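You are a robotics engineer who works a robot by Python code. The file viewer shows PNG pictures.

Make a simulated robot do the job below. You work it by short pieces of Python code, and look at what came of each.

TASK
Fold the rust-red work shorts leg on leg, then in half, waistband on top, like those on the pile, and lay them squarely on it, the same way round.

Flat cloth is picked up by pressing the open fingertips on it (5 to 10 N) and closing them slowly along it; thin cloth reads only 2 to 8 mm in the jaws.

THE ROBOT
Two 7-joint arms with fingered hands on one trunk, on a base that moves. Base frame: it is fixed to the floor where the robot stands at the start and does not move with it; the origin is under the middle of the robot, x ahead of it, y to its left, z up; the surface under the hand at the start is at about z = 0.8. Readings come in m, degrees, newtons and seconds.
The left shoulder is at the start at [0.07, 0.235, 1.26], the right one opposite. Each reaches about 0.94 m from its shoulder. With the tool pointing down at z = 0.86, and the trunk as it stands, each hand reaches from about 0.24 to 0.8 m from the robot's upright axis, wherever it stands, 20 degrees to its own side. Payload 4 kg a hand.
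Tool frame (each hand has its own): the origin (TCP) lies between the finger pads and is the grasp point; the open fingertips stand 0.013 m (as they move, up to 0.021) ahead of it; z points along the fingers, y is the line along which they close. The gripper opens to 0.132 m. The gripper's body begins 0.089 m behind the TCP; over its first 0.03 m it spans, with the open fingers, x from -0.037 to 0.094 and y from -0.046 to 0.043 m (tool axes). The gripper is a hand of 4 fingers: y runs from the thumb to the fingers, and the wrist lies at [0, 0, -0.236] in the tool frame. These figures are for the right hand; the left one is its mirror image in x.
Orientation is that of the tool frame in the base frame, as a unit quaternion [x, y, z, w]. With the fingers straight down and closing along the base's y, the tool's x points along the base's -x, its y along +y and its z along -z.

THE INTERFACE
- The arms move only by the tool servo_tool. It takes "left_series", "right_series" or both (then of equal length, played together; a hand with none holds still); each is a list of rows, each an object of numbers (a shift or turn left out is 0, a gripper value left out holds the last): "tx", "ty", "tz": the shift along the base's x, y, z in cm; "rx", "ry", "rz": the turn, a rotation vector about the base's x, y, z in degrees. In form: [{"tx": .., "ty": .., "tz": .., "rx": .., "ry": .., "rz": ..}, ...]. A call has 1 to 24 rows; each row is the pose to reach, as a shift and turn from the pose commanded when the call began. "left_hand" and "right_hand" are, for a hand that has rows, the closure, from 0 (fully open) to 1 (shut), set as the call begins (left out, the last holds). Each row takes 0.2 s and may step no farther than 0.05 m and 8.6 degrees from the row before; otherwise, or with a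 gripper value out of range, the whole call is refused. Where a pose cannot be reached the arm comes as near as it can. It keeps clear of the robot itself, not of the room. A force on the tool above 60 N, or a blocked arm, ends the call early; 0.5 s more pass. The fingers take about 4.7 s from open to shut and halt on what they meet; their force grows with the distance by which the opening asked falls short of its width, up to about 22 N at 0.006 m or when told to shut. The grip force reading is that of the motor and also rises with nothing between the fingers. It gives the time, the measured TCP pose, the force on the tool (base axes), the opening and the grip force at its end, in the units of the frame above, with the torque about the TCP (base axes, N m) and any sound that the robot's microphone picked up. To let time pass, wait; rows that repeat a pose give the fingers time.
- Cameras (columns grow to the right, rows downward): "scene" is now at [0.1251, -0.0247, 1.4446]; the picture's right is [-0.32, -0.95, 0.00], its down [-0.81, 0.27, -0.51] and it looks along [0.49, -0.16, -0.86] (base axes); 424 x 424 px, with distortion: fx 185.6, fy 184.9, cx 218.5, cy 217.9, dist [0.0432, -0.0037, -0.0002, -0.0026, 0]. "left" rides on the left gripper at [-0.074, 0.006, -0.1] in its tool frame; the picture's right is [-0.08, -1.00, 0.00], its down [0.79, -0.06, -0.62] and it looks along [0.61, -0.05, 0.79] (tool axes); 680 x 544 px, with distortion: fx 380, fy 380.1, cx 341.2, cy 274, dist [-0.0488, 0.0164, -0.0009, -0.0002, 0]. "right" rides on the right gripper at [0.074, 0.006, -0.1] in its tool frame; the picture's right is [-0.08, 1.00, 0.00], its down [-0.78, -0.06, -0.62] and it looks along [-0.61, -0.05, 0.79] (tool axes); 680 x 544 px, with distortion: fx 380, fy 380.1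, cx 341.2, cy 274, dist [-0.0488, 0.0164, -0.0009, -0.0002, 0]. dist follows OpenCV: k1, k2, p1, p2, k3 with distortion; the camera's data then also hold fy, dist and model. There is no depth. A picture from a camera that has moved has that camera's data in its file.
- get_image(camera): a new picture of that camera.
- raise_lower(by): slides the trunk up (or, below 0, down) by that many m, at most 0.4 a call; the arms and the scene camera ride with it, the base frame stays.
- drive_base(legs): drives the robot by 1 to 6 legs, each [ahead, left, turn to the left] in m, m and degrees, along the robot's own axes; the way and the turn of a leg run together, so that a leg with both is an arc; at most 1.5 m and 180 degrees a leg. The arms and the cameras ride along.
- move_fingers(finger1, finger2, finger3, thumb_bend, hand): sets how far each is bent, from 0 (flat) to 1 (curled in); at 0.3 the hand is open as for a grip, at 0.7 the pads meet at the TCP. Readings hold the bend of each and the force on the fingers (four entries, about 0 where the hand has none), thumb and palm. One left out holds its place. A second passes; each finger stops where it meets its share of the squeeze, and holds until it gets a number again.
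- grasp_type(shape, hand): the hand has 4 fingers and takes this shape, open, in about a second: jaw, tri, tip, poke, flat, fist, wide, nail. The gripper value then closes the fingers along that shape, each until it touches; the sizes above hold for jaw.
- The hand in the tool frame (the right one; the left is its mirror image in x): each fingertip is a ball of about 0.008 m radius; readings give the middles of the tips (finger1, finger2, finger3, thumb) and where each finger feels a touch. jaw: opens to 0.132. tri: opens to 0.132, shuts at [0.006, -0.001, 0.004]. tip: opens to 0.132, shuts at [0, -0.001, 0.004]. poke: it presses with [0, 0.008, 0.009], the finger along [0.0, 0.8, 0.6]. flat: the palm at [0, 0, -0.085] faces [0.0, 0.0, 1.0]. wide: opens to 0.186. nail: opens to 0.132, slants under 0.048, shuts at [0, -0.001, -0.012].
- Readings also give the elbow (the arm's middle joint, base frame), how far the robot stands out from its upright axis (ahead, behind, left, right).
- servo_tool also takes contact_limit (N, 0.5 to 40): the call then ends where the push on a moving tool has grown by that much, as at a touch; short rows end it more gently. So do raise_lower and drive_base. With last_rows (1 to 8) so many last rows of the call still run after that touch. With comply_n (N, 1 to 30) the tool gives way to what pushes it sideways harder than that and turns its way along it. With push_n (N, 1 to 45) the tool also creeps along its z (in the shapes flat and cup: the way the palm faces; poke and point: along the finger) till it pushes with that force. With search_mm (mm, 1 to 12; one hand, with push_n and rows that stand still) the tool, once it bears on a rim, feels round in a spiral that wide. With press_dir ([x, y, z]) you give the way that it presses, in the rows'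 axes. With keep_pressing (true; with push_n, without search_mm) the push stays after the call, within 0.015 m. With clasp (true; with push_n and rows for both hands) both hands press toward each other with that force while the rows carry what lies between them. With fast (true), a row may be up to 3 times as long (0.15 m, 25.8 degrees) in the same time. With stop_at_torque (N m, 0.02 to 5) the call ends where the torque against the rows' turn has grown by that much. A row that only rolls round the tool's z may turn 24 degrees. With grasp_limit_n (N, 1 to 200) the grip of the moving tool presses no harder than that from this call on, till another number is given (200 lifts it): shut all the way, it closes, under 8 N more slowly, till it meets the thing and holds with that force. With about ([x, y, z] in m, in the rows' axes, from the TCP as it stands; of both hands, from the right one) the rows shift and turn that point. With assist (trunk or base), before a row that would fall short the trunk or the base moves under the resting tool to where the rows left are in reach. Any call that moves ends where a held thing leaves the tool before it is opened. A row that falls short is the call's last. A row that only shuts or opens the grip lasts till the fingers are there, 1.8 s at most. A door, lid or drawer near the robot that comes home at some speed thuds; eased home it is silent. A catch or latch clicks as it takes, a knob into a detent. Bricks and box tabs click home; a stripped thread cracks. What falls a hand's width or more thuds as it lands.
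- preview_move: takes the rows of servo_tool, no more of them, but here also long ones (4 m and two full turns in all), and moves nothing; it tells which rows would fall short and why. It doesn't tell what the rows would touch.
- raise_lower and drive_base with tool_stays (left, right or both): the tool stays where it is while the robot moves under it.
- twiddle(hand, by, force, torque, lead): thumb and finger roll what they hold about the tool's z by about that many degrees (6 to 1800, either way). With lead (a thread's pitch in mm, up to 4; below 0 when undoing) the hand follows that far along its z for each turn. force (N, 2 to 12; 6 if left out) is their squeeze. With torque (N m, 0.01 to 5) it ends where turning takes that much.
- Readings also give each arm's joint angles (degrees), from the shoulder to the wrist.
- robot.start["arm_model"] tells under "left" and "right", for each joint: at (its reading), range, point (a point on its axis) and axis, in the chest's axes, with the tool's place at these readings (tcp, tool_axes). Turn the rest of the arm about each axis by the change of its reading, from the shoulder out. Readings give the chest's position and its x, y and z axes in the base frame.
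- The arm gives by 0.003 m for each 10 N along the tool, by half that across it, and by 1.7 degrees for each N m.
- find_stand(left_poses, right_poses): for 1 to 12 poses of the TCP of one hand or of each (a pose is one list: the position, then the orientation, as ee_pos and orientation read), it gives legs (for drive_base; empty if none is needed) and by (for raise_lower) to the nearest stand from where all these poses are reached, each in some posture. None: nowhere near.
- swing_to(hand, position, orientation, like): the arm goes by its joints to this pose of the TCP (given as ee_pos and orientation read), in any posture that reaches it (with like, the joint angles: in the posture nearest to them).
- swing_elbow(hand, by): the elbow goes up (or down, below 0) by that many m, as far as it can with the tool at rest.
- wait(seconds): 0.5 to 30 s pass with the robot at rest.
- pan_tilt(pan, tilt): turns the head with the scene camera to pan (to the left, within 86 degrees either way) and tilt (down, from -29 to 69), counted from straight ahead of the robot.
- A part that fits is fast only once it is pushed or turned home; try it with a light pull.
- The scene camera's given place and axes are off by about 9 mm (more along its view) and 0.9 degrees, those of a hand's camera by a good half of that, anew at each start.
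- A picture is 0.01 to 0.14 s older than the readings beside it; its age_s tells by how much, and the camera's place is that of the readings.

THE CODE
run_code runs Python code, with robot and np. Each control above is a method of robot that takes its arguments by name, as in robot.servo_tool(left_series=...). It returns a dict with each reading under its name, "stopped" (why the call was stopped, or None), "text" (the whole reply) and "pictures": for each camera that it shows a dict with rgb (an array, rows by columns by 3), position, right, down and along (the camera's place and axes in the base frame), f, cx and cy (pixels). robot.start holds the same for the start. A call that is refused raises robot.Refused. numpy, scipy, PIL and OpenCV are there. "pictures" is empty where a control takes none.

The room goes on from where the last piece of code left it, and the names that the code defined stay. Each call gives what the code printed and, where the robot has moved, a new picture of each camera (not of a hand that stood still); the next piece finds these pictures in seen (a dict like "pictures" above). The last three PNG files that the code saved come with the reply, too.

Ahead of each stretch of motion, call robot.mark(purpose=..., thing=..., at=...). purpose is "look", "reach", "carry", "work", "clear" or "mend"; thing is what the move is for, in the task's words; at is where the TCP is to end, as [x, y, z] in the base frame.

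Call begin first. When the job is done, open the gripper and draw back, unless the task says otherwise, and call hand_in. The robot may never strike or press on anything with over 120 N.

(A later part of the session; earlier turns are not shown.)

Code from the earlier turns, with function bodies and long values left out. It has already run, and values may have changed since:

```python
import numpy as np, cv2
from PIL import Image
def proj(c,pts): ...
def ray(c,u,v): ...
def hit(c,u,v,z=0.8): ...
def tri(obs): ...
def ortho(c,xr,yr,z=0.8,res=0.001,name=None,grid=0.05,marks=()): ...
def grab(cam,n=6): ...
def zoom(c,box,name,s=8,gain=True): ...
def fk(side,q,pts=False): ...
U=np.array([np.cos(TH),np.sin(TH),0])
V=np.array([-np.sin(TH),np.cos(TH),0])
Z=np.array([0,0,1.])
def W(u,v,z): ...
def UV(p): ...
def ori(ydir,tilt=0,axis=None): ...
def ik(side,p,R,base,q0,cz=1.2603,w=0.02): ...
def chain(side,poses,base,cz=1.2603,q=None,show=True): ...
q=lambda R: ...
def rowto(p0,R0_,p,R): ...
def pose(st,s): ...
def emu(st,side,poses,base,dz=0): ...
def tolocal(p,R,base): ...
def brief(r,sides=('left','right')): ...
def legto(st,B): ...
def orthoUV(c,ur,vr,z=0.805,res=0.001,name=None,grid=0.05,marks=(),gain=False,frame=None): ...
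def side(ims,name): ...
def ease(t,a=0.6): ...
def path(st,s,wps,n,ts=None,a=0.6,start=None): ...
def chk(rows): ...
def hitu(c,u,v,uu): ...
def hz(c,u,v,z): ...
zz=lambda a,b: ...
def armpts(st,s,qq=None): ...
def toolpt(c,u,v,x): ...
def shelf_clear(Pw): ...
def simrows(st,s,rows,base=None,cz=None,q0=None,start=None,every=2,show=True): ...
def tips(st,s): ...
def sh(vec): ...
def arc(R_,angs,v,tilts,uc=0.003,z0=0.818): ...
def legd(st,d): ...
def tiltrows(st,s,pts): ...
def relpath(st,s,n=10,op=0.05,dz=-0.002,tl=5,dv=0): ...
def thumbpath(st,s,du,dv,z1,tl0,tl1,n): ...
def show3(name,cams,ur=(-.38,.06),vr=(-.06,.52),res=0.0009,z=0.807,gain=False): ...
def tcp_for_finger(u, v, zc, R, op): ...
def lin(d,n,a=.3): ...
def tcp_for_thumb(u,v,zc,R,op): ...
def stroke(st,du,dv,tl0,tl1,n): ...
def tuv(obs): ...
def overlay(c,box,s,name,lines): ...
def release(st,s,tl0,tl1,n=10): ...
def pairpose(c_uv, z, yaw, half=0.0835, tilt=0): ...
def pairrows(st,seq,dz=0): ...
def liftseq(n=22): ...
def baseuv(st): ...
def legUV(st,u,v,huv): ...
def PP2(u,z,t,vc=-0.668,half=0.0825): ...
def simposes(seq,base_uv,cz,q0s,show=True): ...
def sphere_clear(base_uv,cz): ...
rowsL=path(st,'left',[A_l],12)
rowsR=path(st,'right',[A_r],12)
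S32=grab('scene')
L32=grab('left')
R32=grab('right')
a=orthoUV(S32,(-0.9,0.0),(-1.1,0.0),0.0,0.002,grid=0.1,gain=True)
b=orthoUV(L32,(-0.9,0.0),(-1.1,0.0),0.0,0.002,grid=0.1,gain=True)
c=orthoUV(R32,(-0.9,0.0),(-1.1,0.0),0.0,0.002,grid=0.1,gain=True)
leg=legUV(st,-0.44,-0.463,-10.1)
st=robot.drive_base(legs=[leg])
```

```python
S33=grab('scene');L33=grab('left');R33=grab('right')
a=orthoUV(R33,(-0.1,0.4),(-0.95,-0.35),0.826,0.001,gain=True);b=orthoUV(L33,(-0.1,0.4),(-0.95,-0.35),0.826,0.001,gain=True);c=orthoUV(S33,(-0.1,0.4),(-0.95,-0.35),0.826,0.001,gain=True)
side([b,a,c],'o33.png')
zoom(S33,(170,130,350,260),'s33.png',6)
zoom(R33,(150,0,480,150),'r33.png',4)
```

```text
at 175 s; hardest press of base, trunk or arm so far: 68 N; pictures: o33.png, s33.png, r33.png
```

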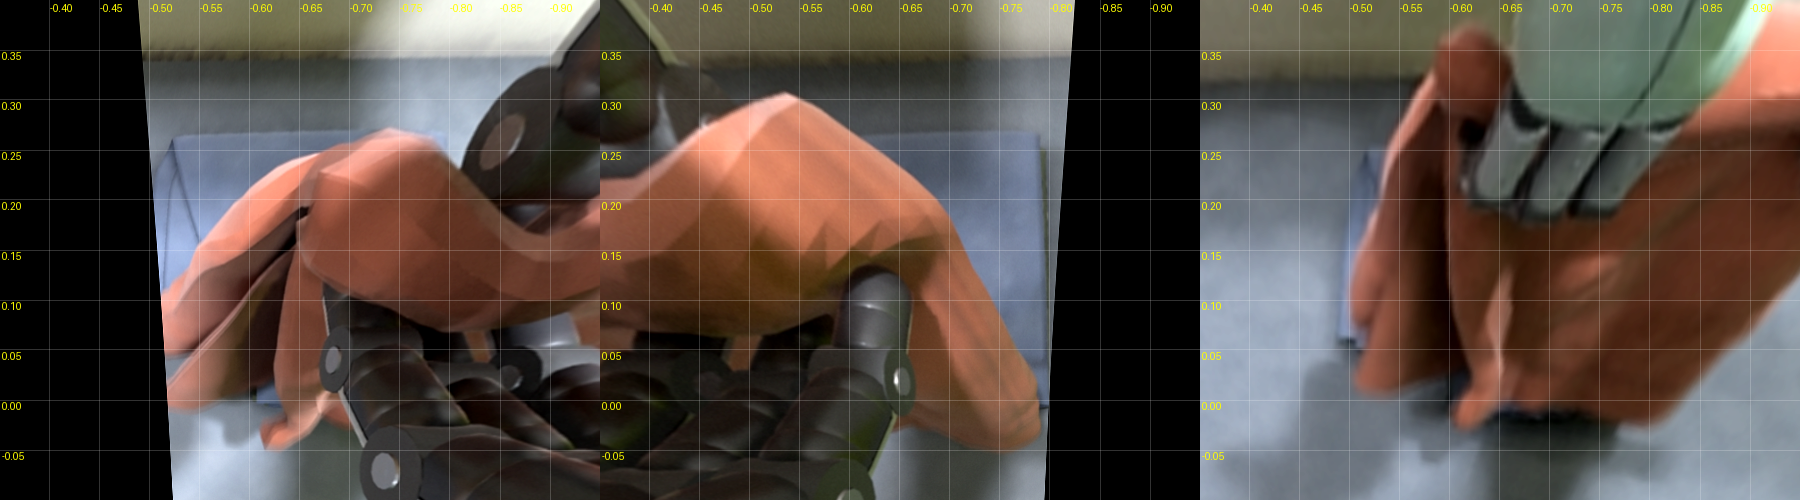

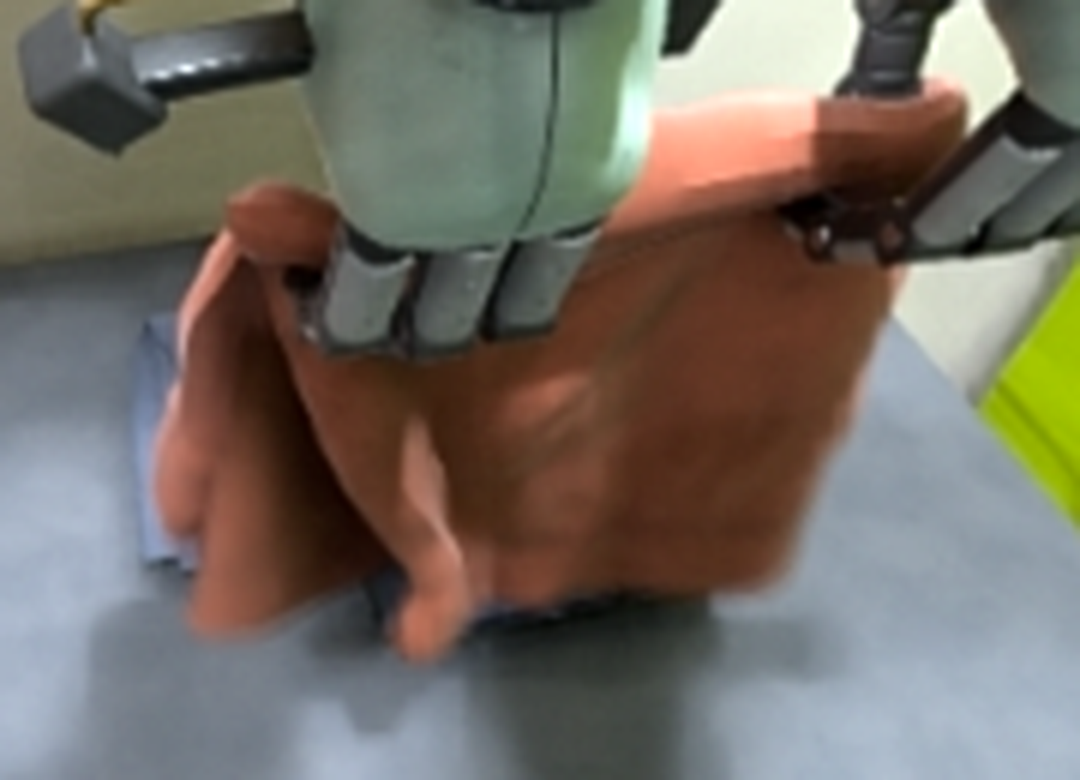

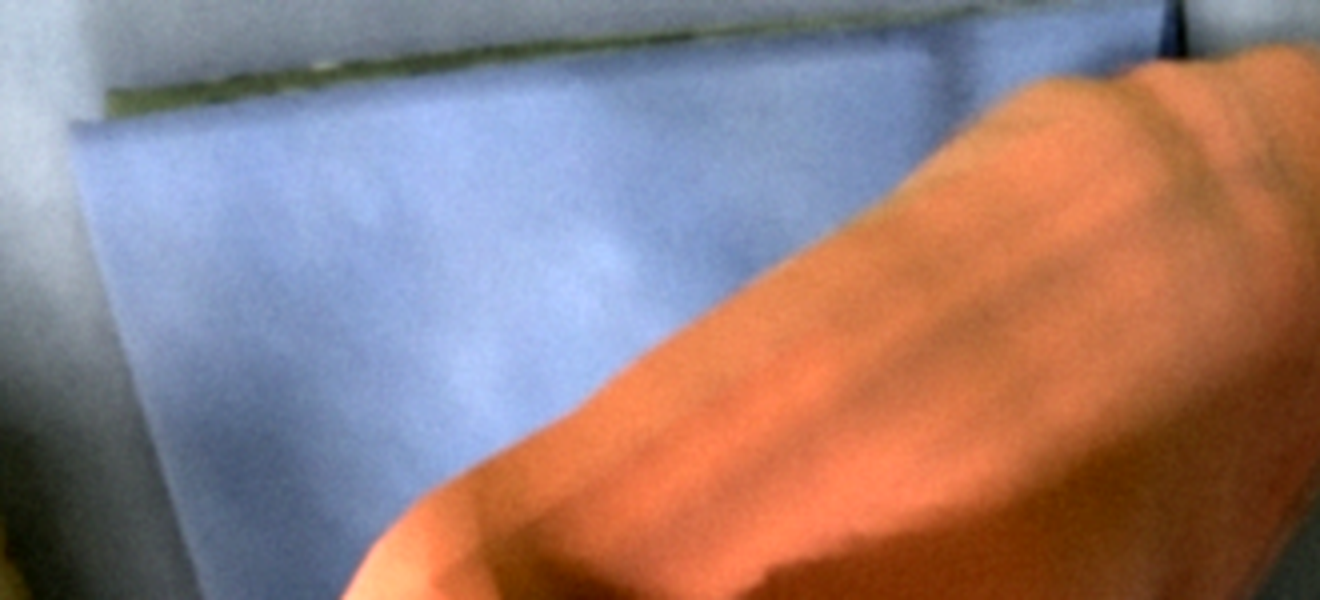

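```python
vc=-0.6615
wp=[(-0.066,1.058,21),(-0.052,1.031,21),(-0.005,1.005,23),(0.05,0.978,25),(0.11,0.942,24),(0.165,0.899,15),(0.197,0.873,6),(0.215,0.86,0)]
seqB=[PP2(*w,vc=vc,half=0.0825) for w in wp]
rowsL=path(st,'left',[x[0] for x in seqB],24,a=0.45);rowsR=path(st,'right',[x[1] for x in seqB],24,a=0.45)
print(chk(rowsL),chk(rowsR))
simrows(st,'left',rowsL);simrows(st,'right',rowsR,every=4)
print(robot.preview_move(left_series=rowsL,right_series=rowsR)['text'])
```

```text
(np.float64(2.35), np.float64(2.92)) (np.float64(2.36), np.float64(2.91))
left 0 [-0.04  -0.577  1.076] [ 154.    2. -102.  111.  -67.   37.   31.] e 0.000 elb [-0.17 -0.28  1.42] w5 [-0.19 -0.55  1.34] clear 0.126
left 2 [-0.064 -0.579  1.064] [ 154.    1. -100.  114.  -66.   37.   35.] e 0.000 elb [-0.17 -0.29  1.42] w5 [-0.21 -0.55  1.33] clear 0.126
left 4 [-0.057 -0.579  1.037] [ 151.    0. -101.  116.  -65.   33.   37.] e 0.000 elb [-0.15 -0.3   1.41] w5 [-0.2  -0.55  1.31] clear 0.109
left 6 [-0.028 -0.579  1.015] [ 147.   -0. -104.  115.  -65.   28.   35.] e 0.000 elb [-0.13 -0.3   1.4 ] w5 [-0.17 -0.56  1.29] clear 0.092
left 8 [ 0.01  -0.579  0.998] [ 144.   -1. -108.  112.  -65.   23.   31.] e 0.000 elb [-0.12 -0.31  1.39] w5 [-0.14 -0.56  1.27] clear 0.074
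left 10 [ 0.049 -0.579  0.978] [ 140.   -1. -112.  109.  -65.   18.   27.] e 0.000 elb [-0.1  -0.31  1.37] w5 [-0.1  -0.57  1.25] clear 0.055
left 12 [ 0.09  -0.579  0.955] [ 134.   -1. -115.  103.  -65.   15.   21.] e 0.000 elb [-0.07 -0.31  1.34] w5 [-0.06 -0.57  1.23] clear 0.040
left 14 [ 0.124 -0.579  0.932] [ 129.   -0. -118.   96.  -65.   15.   14.] e 0.000 elb [-0.05 -0.31  1.32] w5 [-0.01 -0.57  1.21] clear 0.039
left 16 [ 0.152 -0.579  0.91 ] [ 123.   -0. -119.   87.  -65.   18.    6.] e 0.000 elb [-0.03 -0.32  1.29] w5 [ 0.04 -0.58  1.2 ] clear 0.052
left 18 [ 0.175 -0.579  0.891] [ 119.   -2. -121.   77.  -65.   23.   -1.] e 0.000 elb [-0.02 -0.33  1.26] w5 [ 0.08 -0.58  1.19] clear 0.071
left 20 [ 0.194 -0.579  0.875] [ 115.   -5. -124.   66.  -66.   30.   -9.] e 0.000 elb [-0.01 -0.35  1.24] w5 [ 0.12 -0.58  1.17] clear 0.092
left 22 [ 0.209 -0.579  0.864] [ 112.   -9. -130.   54.  -65.   41.  -15.] e 0.000 elb [-0.02 -0.37  1.22] w5 [ 0.15 -0.59  1.16] clear 0.113
left 23 [ 0.215 -0.579  0.86 ] [ 111.  -12. -135.   49.  -64.   47.  -16.] e 0.000 elb [-0.02 -0.39  1.21] w5 [ 0.16 -0.6   1.15] clear 0.123
right 0 [-0.039 -0.741  1.077] [ 155.   51. -112.  132.  -78.   29.  -20.] e 0.000 elb [-0.33 -0.97  1.32] w5 [-0.19 -0.73  1.35] clear 0.126
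right 4 [-0.057 -0.744  1.038] [ 152.   55. -111.  139.  -78.   26.  -16.] e 0.000 elb [-0.33 -0.98  1.3 ] w5 [-0.2  -0.73  1.31] clear 0.160
right 8 [ 0.009 -0.744  0.998] [ 142.   50. -115.  132.  -73.   13.  -19.] e 0.000 elb [-0.28 -0.97  1.29] w5 [-0.13 -0.74  1.28] clear 0.139
right 12 [ 0.089 -0.744  0.955] [ 130.   44. -116.  119.  -68.    4.  -26.] e 0.000 elb [-0.22 -0.96  1.27] w5 [-0.05 -0.74  1.24] clear 0.116
right 16 [ 0.152 -0.744  0.91 ] [ 121.   34. -118.   99.  -66.   10.  -35.] e 0.000 elb [-0.16 -0.92  1.25] w5 [ 0.05 -0.74  1.21] clear 0.121
right 20 [ 0.194 -0.744  0.876] [ 115.   20. -124.   75.  -66.   24.  -45.] e 0.000 elb [-0.11 -0.85  1.24] w5 [ 0.13 -0.72  1.18] clear 0.123
right 23 [ 0.215 -0.744  0.86 ] [ 111.    8. -133.   55.  -68.   40.  -53.] e 0.000 elb [-0.08 -0.79  1.22] w5 [ 0.19 -0.7   1.16] clear 0.133
every row is in reach
left fingertips at the last pose, as now bent (base frame): [[0.771, -0.972, 0.858], [0.758, -0.993, 0.854], [0.76, -1.017, 0.857], [0.779, -0.996, 0.858]]
right fingertips at the last pose, as now bent (base frame): [[0.74, -1.181, 0.856], [0.735, -1.157, 0.852], [0.744, -1.135, 0.856], [0.756, -1.159, 0.856]]
at 176 s; hardest press of base, trunk or arm so far: 68 N; pictures: scene
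```

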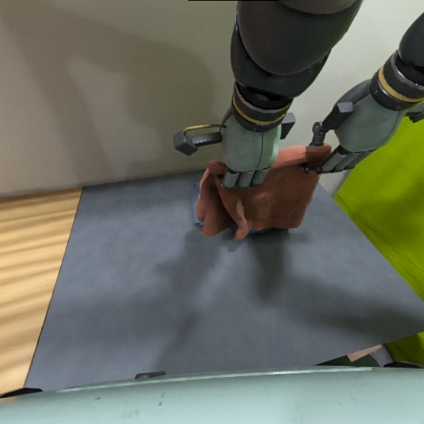

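```python
robot.mark(purpose='carry',thing='rust-red work shorts, laid on the pile',at=[float(x) for x in seqB[-1][1][0]])
st=robot.servo_tool(left_series=rowsL,right_series=rowsR);brief(st)
for s in ('left','right'):print(s,armpts(st,s)[[3,4,7]].round(3).tolist(),shelf_clear(armpts(st,s)))
S34=grab('scene');L34=grab('left');R34=grab('right')
zoom(S34,(170,130,350,260),'s34.png',6)
```

```text
t 181.6 stopped None base [0.1309, -0.7924, -17.2] chest [0.1453, -0.7886, 1.11]
left [ 0.7617 -0.9926  0.8612] uv [ 0.215 -0.58 ] F [-0.9, -1.0, 1.0] w 0.0069 gf 22.1 ff [0.0, 0.0, 0.0, 0.1, 0.1, 0.0] q [112.4, -11.3, -133.5, 50.8, -64.2, 45.9, -15.7]
right [ 0.7407 -1.1551  0.8611] uv [ 0.215 -0.744] F [-1.7, 1.5, 1.0] w 0.0029 gf 22.1 ff [0.1, 0.0, 0.0, 0.0, 0.0, 0.1] q [111.6, 10.2, -129.9, 56.9, -69.9, 37.0, -54.0]
left [[-0.018, -0.38, 1.216], [0.156, -0.593, 1.155], [0.212, -0.579, 0.864]] 0.11804265046223739
right [[-0.08, -0.794, 1.219], [0.182, -0.705, 1.163], [0.212, -0.742, 0.864]] 0.13066264396846672
at 182 s; hardest press of base, trunk or arm so far: 68 N; pictures: scene, right, left, s34.png
```

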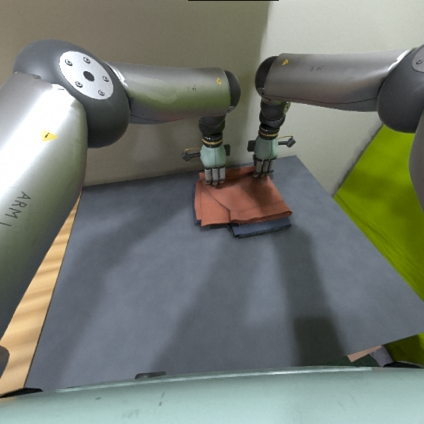

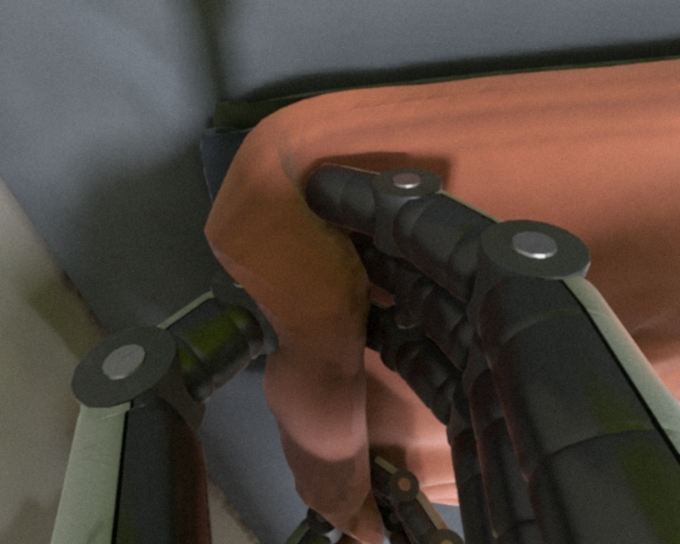

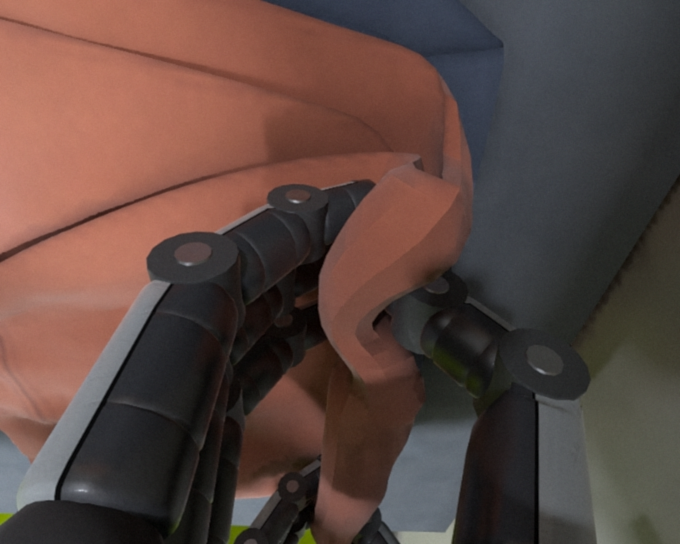

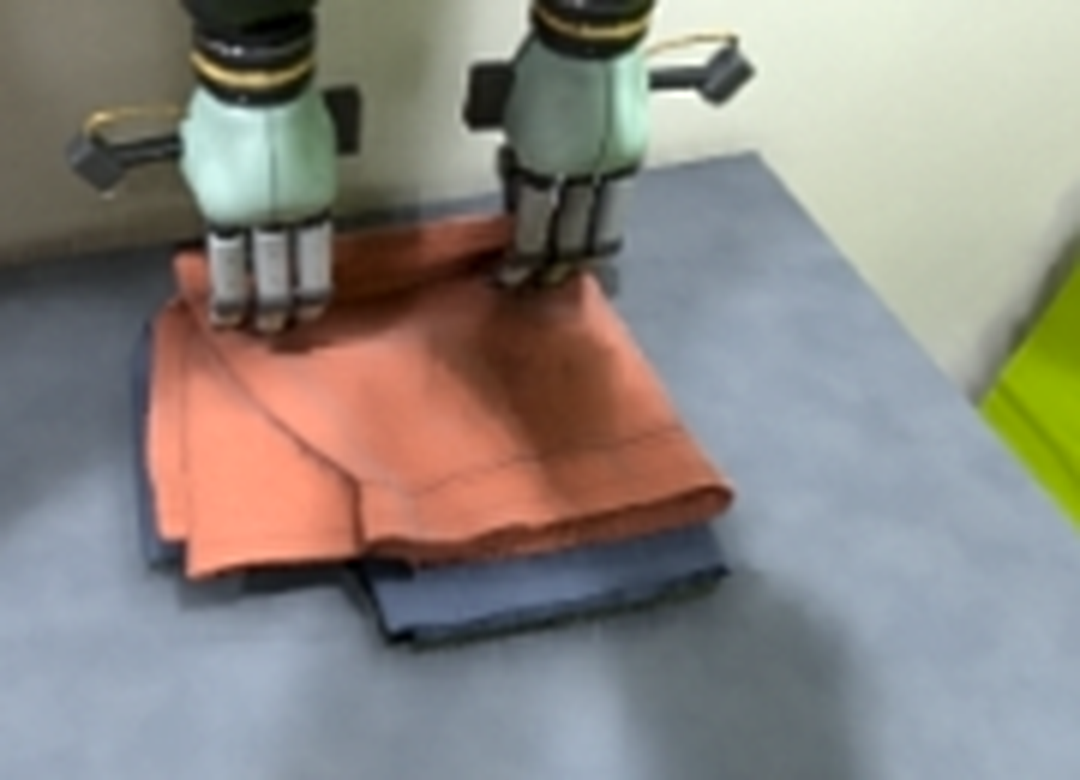

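```python
ims=[orthoUV(S34,(-0.06,0.36),(-0.88,-0.44),z,0.0007,gain=True) for z in (0.826,0.845)]
side(ims,'o34.png')
ims=[orthoUV(c,(-0.0,0.36),(-0.88,-0.44),0.828,0.0007,gain=True) for c in (L34,R34)]
side(ims,'h34.png')
def sp(x,y,s=6,o=(170,130)):return (x/s+o[0]-0.5+0.5/s,y/s+o[1]-0.5+0.5/s)
for nm,p,z in [('pile wb R',(727,568),0.826),('pile wb L',(388,632),0.826),('my wb R top',(730,487),0.855),('my wb R bot',(715,512),0.83),('my wb L',(362,548),0.845),('my hem1',(190,575),0.83),('my hem2',(163,538),0.83),('pile hem',(147,562),0.815),('pile fold L',(150,322),0.826)]:
    print(nm,hz(S34,*sp(*p),z).round(3))
```

```text
pile wb R [-0.008 -0.786  0.826]
pile wb L [-0.008 -0.601  0.826]
my wb R top [ 0.023 -0.793  0.855]
my wb R bot [ 0.026 -0.794  0.83 ]
my wb L [ 0.033 -0.597  0.845]
my hem1 [ 0.046 -0.509  0.83 ]
my hem2 [ 0.073 -0.499  0.83 ]
pile hem [ 0.07  -0.489  0.815]
pile fold L [ 0.247 -0.518  0.826]
at 182 s; hardest press of base, trunk or arm so far: 68 N; pictures: o34.png, h34.png
```

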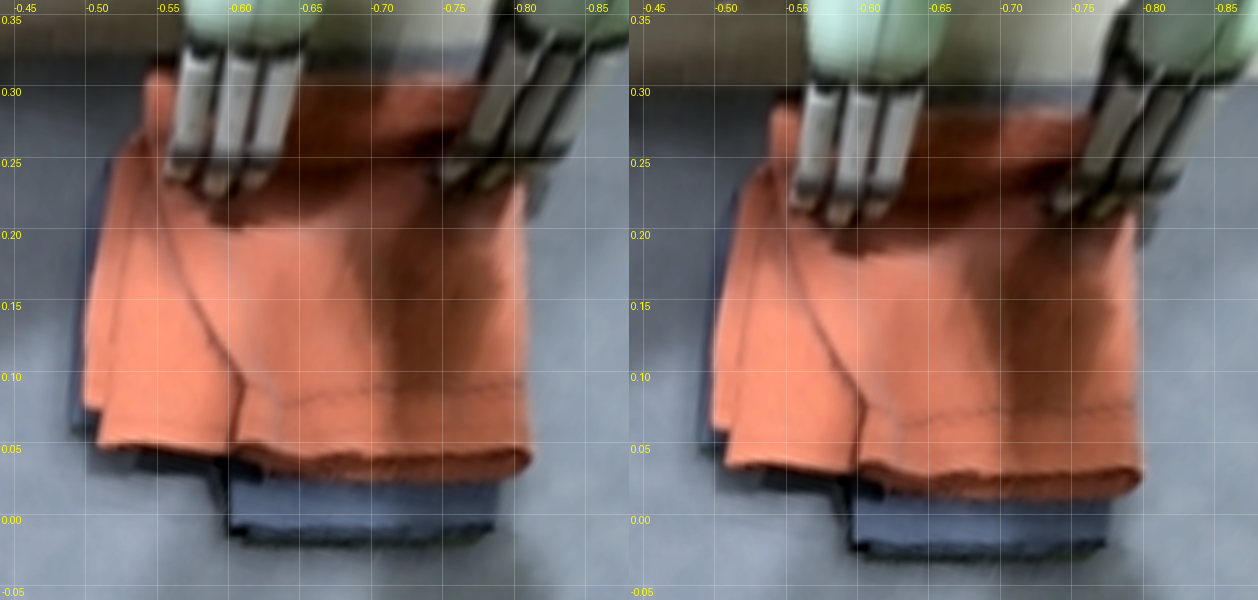

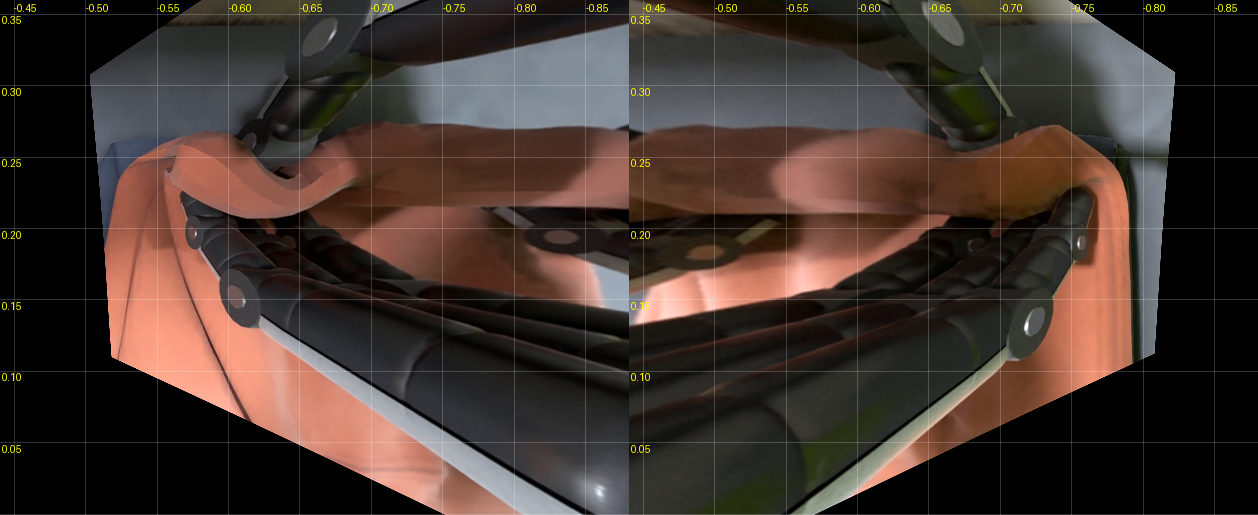

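```python
robot.mark(purpose='clear',thing='rust-red work shorts, let go of the fold',at=[float(x) for x in pose(st,'right')[0]])
st=robot.move_fingers(thumb_bend=0.3,hand='left');brief(st);print(st['left_bend'])
st=robot.move_fingers(thumb_bend=0.3,hand='right');brief(st);print(st['left_bend'],st['right_bend'])
S35=grab('scene');L35=grab('left');R35=grab('right')
zoom(S35,(170,130,350,260),'s35.png',6)
side([Image.fromarray(L35['rgb']),Image.fromarray(R35['rgb'])],'lr35.png')
```

```text
t 184.1 stopped None base [0.1309, -0.7924, -17.2] chest [0.1457, -0.7888, 1.11]
left [ 0.7615 -0.9938  0.86  ] uv [ 0.215 -0.581] F [0.0, 0.1, -0.3] w 0.0459 gf 0.1 ff [0.0, 0.0, 0.0, 0.0, 0.0, 0.1] q [112.3, -11.5, -133.4, 50.9, -64.2, 45.7, -15.5]
right [ 0.741  -1.1555  0.8606] uv [ 0.215 -0.744] F [-1.7, 0.7, 0.6] w 0.0029 gf 22.0 ff [0.0, 0.1, 0.0, 0.0, 0.0, 0.0] q [111.6, 10.2, -129.9, 57.0, -69.9, 36.8, -53.9]
[0.78, 0.78, 0.78, 0.34]
t 186.4 stopped None base [0.1309, -0.7924, -17.2] chest [0.1463, -0.789, 1.11]
left [ 0.7616 -0.994   0.8598] uv [ 0.215 -0.581] F [0.3, 0.1, -0.2] w 0.0553 gf 0.1 ff [0.0, 0.0, 0.1, 0.0, 0.0, 0.0] q [112.3, -11.4, -133.4, 50.9, -64.1, 45.7, -15.5]
right [ 0.7397 -1.1577  0.8596] uv [ 0.214 -0.747] F [-0.4, -0.1, 0.0] w 0.0524 gf 0.1 ff [0.0, 0.0, 0.0, 0.1, 0.1, 0.0] q [111.7, 10.9, -129.6, 57.9, -69.8, 36.2, -53.6]
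[0.78, 0.78, 0.78, 0.31] [0.77, 0.78, 0.77, 0.33]
at 187 s; hardest press of base, trunk or arm so far: 68 N; pictures: scene, right, left, s35.png, lr35.png
```

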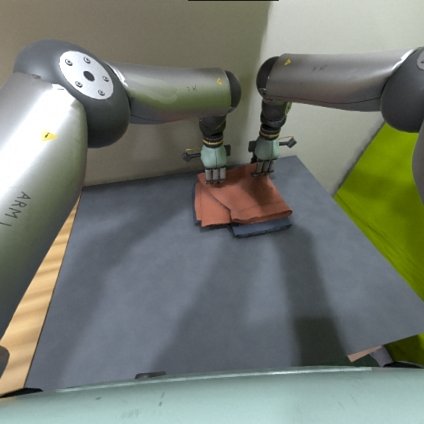

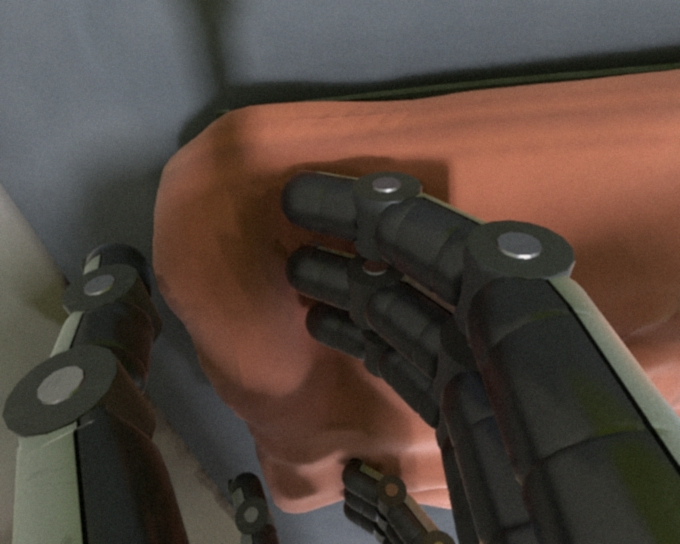

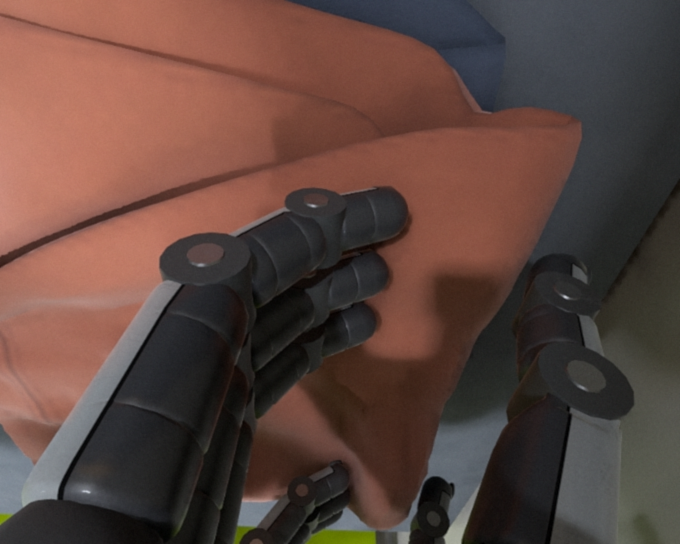

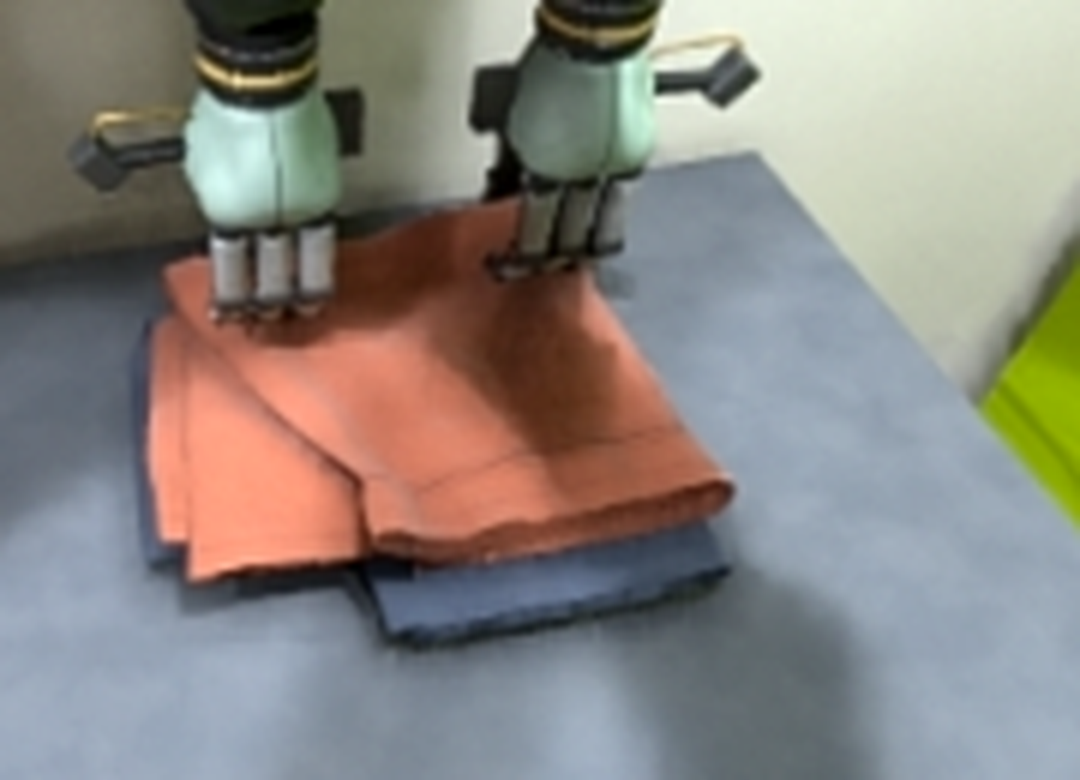

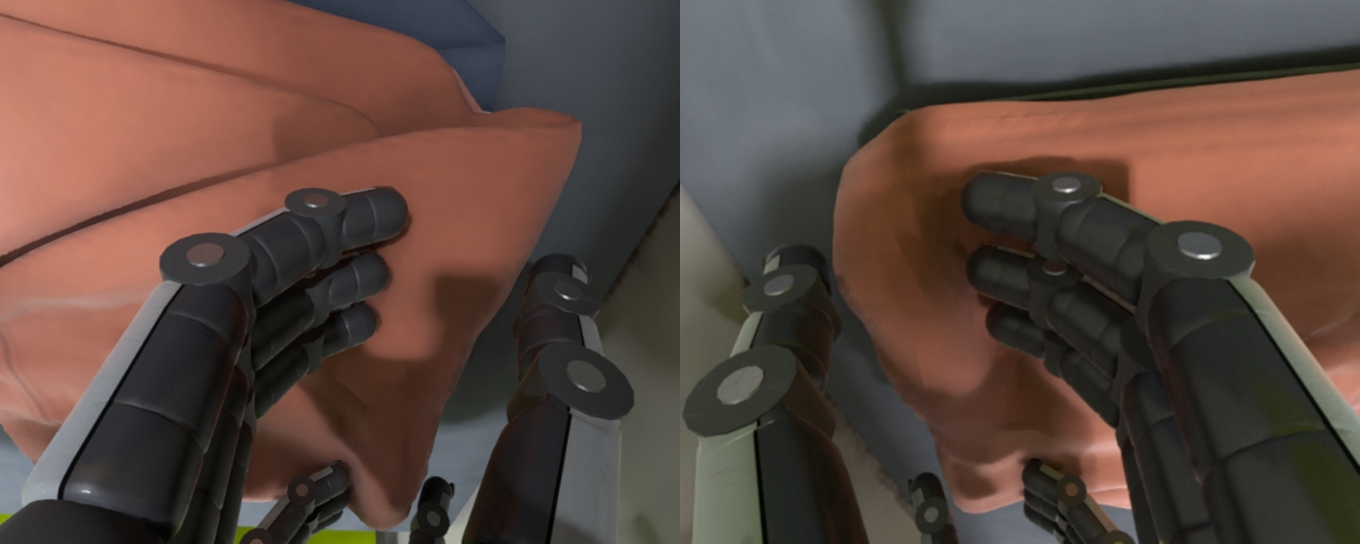

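```python
for s in ('left','right'):print(s,np.round(tips(st,s),3).tolist())
print('fold left corner',tuv([(L35,580,122),(R35,277,508),(S35,*sp(166,268))]))
print('fold left corner LS',tuv([(L35,580,122),(S35,*sp(166,268))]),'LR',tuv([(L35,580,122),(R35,277,508)]))
for a,b in [((398,527),(157,205)),((398,527),(153,240)),((410,520),(160,175)),((385,528),(160,290))]:print('fold right',tuv([(L35,*a),(R35,*b)]))
zoom(L35,(240,400,500,544),'a.png',4);zoom(R35,(40,90,330,420),'b.png',3);zoom(R35,(200,400,480,544),'c.png',4)
```

```text
left [[0.226, -0.558, 0.861], [0.225, -0.581, 0.861], [0.224, -0.604, 0.861], [0.293, -0.582, 0.858]]
right [[0.223, -0.769, 0.862], [0.226, -0.746, 0.86], [0.223, -0.724, 0.86], [0.287, -0.746, 0.855]]
fold left corner (array([ 0.2744, -0.5329,  0.8524]), [[-9.7, -4.2], [2.9, -5.5], [-0.4, -1.7]])
fold left corner LS (array([ 0.2895, -0.5365,  0.8329]), [[0.3, -5.8], [0.4, -0.2]]) LR (array([ 0.2758, -0.533 ,  0.8559]), [[1.1, 0.2], [0.4, -0.2]])
fold right (array([ 0.2633, -0.7771,  0.8722]), [[-3.8, -2.4], [-10.3, 3.3]])
fold right (array([ 0.2635, -0.7694,  0.8758]), [[-0.6, -0.4], [-1.7, 0.6]])
fold right (array([ 0.2686, -0.7811,  0.8646]), [[-10.1, -5.8], [-26.2, 8.3]])
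fold right (array([ 0.2576, -0.7595,  0.8824]), [[6.5, 4.9], [16.7, -6.3]])
at 187 s; hardest press of base, trunk or arm so far: 68 N; pictures: a.png, b.png, c.png
```

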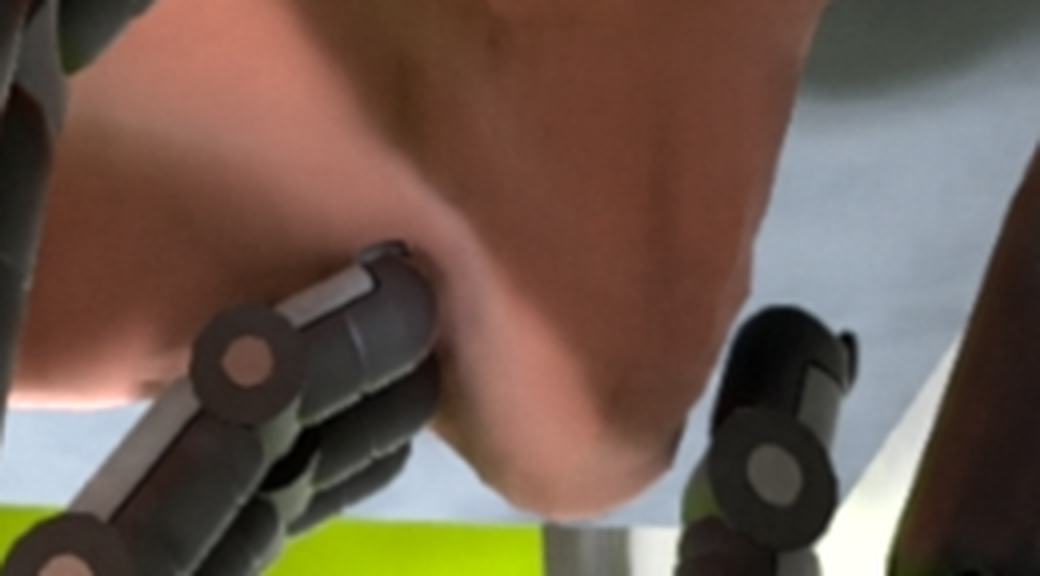

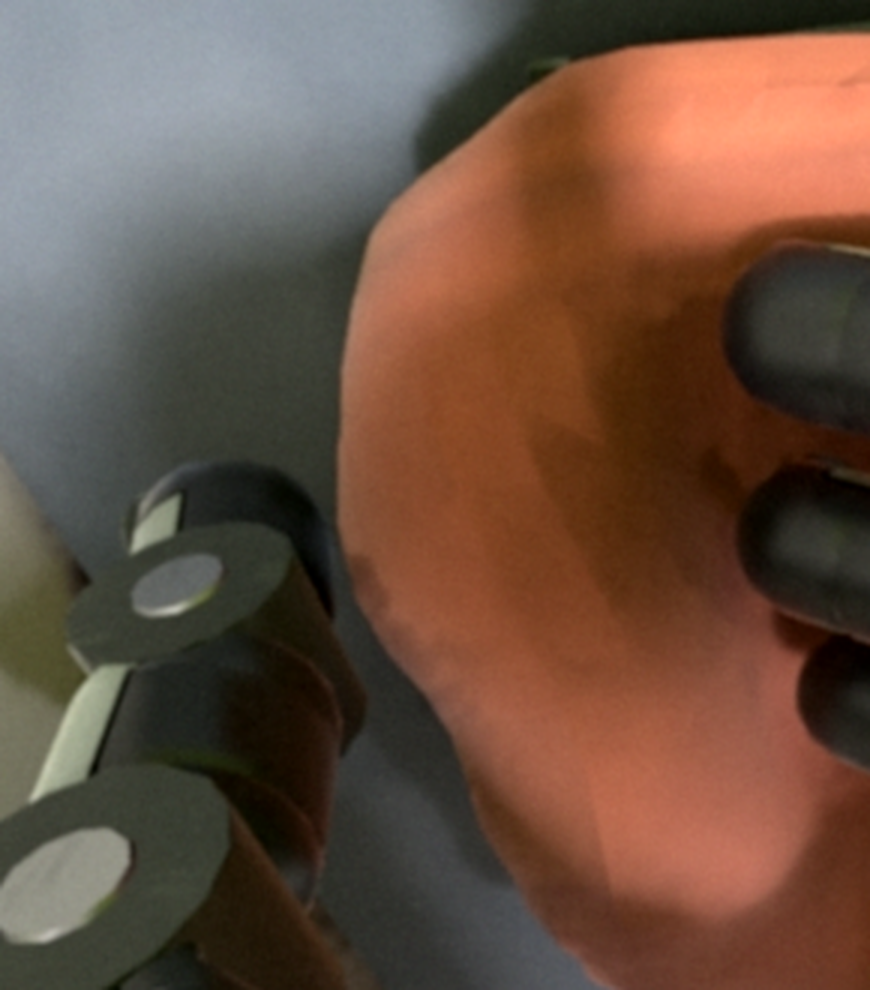

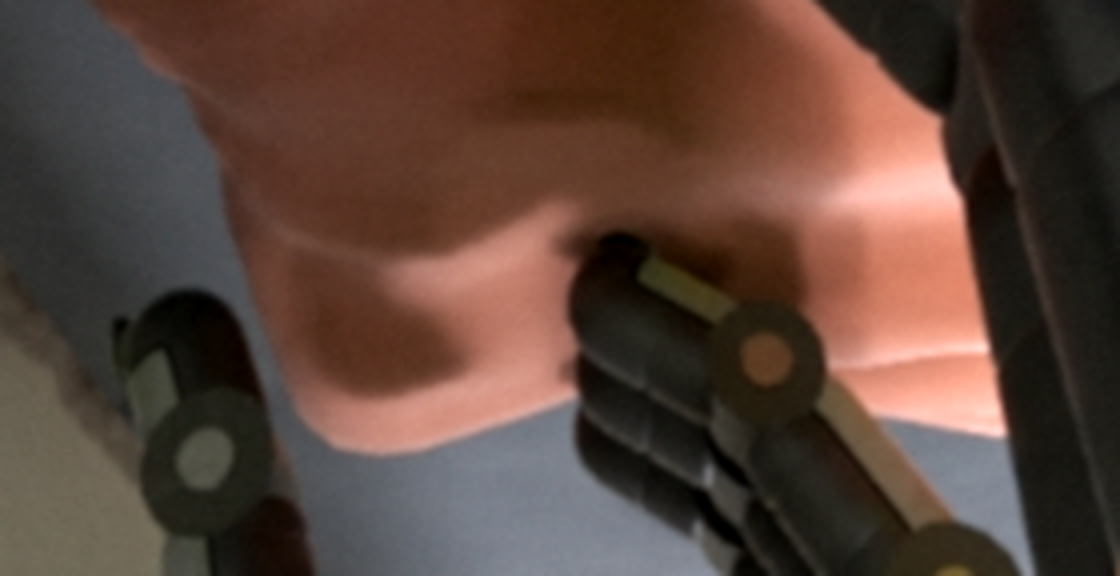

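```python
pl,Rl=pose(st,'left');pr,Rr=pose(st,'right')
Rt=ori(-U,5,-V)
rowsL=path(st,'left',[(pl+Z*0.05,Rt)],6);rowsR=path(st,'right',[(pr+Z*0.05,Rt)],6)
print(robot.preview_move(left_series=rowsL,right_series=rowsR)['text'][:60])
simrows(st,'left',rowsL,every=6)
robot.mark(purpose='clear',thing='rust-red work shorts, lift the hands off',at=[float(x) for x in pr+Z*0.05])
st=robot.servo_tool(left_series=rowsL,right_series=rowsR);brief(st)
S36=grab('scene');L36=grab('left');R36=grab('right')
zoom(S36,(170,130,350,260),'s36.png',6)
```

```text
every row is in reach
left fingertips at the last pose, as n
left 0 [ 0.215 -0.581  0.865] [ 112.  -12. -134.   50.  -64.   46.  -16.] e 0.000 elb [-0.02 -0.38  1.22] w5 [ 0.16 -0.6   1.16] clear 0.118
left 5 [ 0.215 -0.581  0.91 ] [ 117.  -10. -130.   56.  -65.   42.  -14.] e 0.000 elb [-0.03 -0.37  1.25] w5 [ 0.14 -0.59  1.2 ] clear 0.087
t 188.1 stopped None base [0.1309, -0.7924, -17.2] chest [0.1461, -0.7887, 1.11]
left [ 0.7614 -0.9934  0.9094] uv [ 0.215 -0.581] F [0.1, -0.5, -0.3] w 0.0553 gf 0.1 ff [0.0, 0.0, 0.0, 0.1, 0.1, 0.0] q [118.4, -8.7, -129.1, 57.4, -66.0, 41.3, -13.6]
right [ 0.7394 -1.1566  0.909 ] uv [ 0.214 -0.746] F [-0.7, 0.3, -0.3] w 0.0588 gf 0.2 ff [0.0, 0.0, 0.0, 0.0, 0.0, 0.1] q [117.2, 14.4, -126.3, 64.3, -70.9, 32.8, -51.2]
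at 188 s; hardest press of base, trunk or arm so far: 68 N; pictures: scene, right, left, s36.png
```

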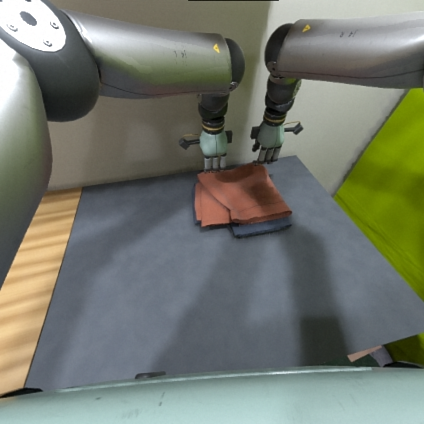

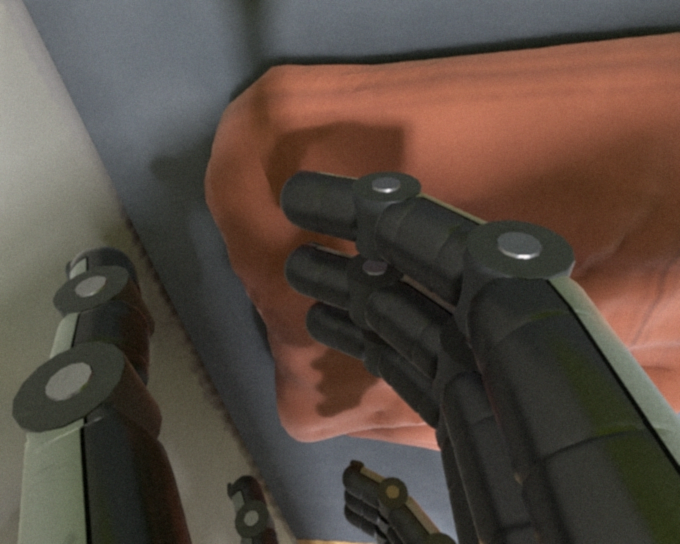

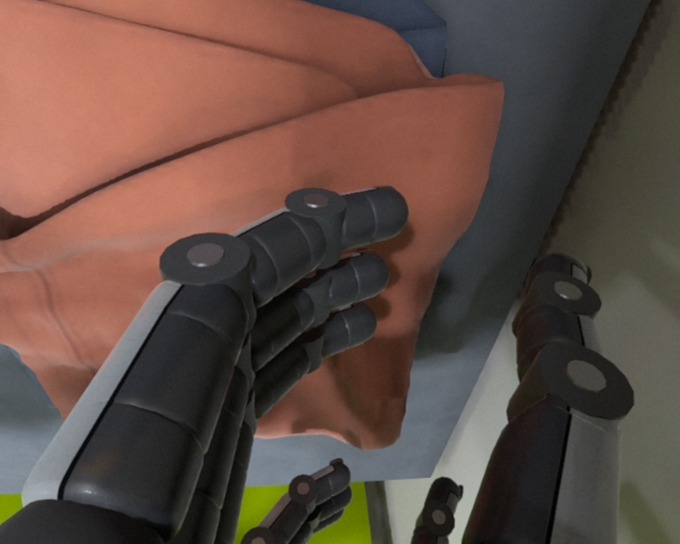

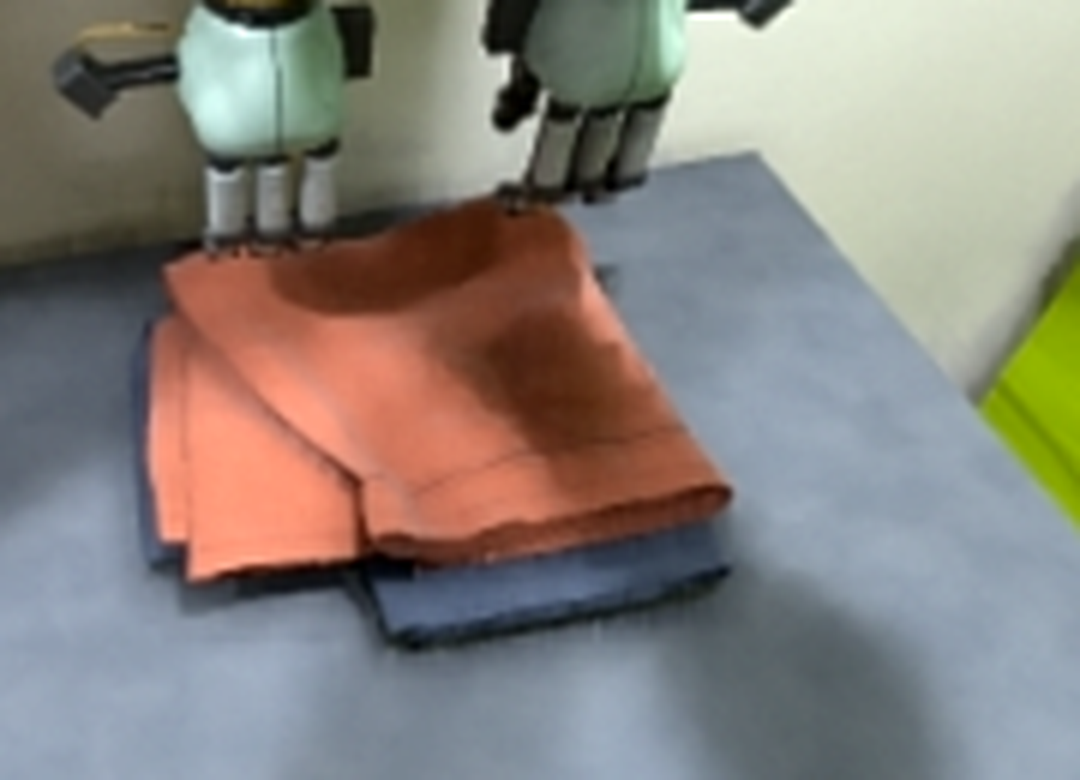

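```python
print('fold left corner',tuv([(L36,503,83),(R36,291,437)]))
for a in [(385,447),(395,443),(370,448)]:
    for b in [(208,170),(212,140),(207,200),(228,105)]:
        p,e=tuv([(L36,*a),(R36,*b)]);
        if np.abs(np.array(e)).max()<6:print(a,b,p,e,'scene px',(proj(S36,W(*p))-[170,130]+0.5)*6)
print('corner right',tuv([(R36,270,66),(L36,343,434)]))
ims=[orthoUV(c,(-0.06,0.36),(-0.88,-0.44),0.845,0.0008,gain=True) for c in (L36,R36,S36)]
side(ims,'h36.png')
zoom(L36,(230,330,470,480),'a.png',5);zoom(R36,(170,30,450,330),'b.png',3)
```

```text
fold left corner (array([ 0.2766, -0.5338,  0.8563]), [[-3.0, -0.5], [-1.3, 0.6]])
(385, 447) (208, 170) [ 0.2633 -0.7679  0.8797] [[1.5, 0.6], [3.1, -0.7]] scene px [533.62425581 182.69623597]
(385, 447) (212, 140) [ 0.2635 -0.7768  0.8743] [[-1.4, -0.5], [-2.8, 0.5]] scene px [545.28775408 187.97157777]
(395, 443) (208, 170) [ 0.2681 -0.7662  0.8767] [[-2.4, -0.9], [-4.6, 1.1]] scene px [527.59723537 182.65720964]
(395, 443) (207, 200) [ 0.2672 -0.7568  0.8823] [[0.1, 0.1], [0.3, -0.1]] scene px [515.45831951 177.81473997]
(370, 448) (228, 105) [ 0.2551 -0.7876  0.8695] [[-0.2, -0.0], [-0.4, 0.0]] scene px [564.66425963 200.02589347]
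corner right (array([ 0.239 , -0.7966,  0.853 ]), [[6.6, -0.7], [3.0, 0.6]])
at 188 s; hardest press of base, trunk or arm so far: 68 N; pictures: h36.png, a.png, b.png
```

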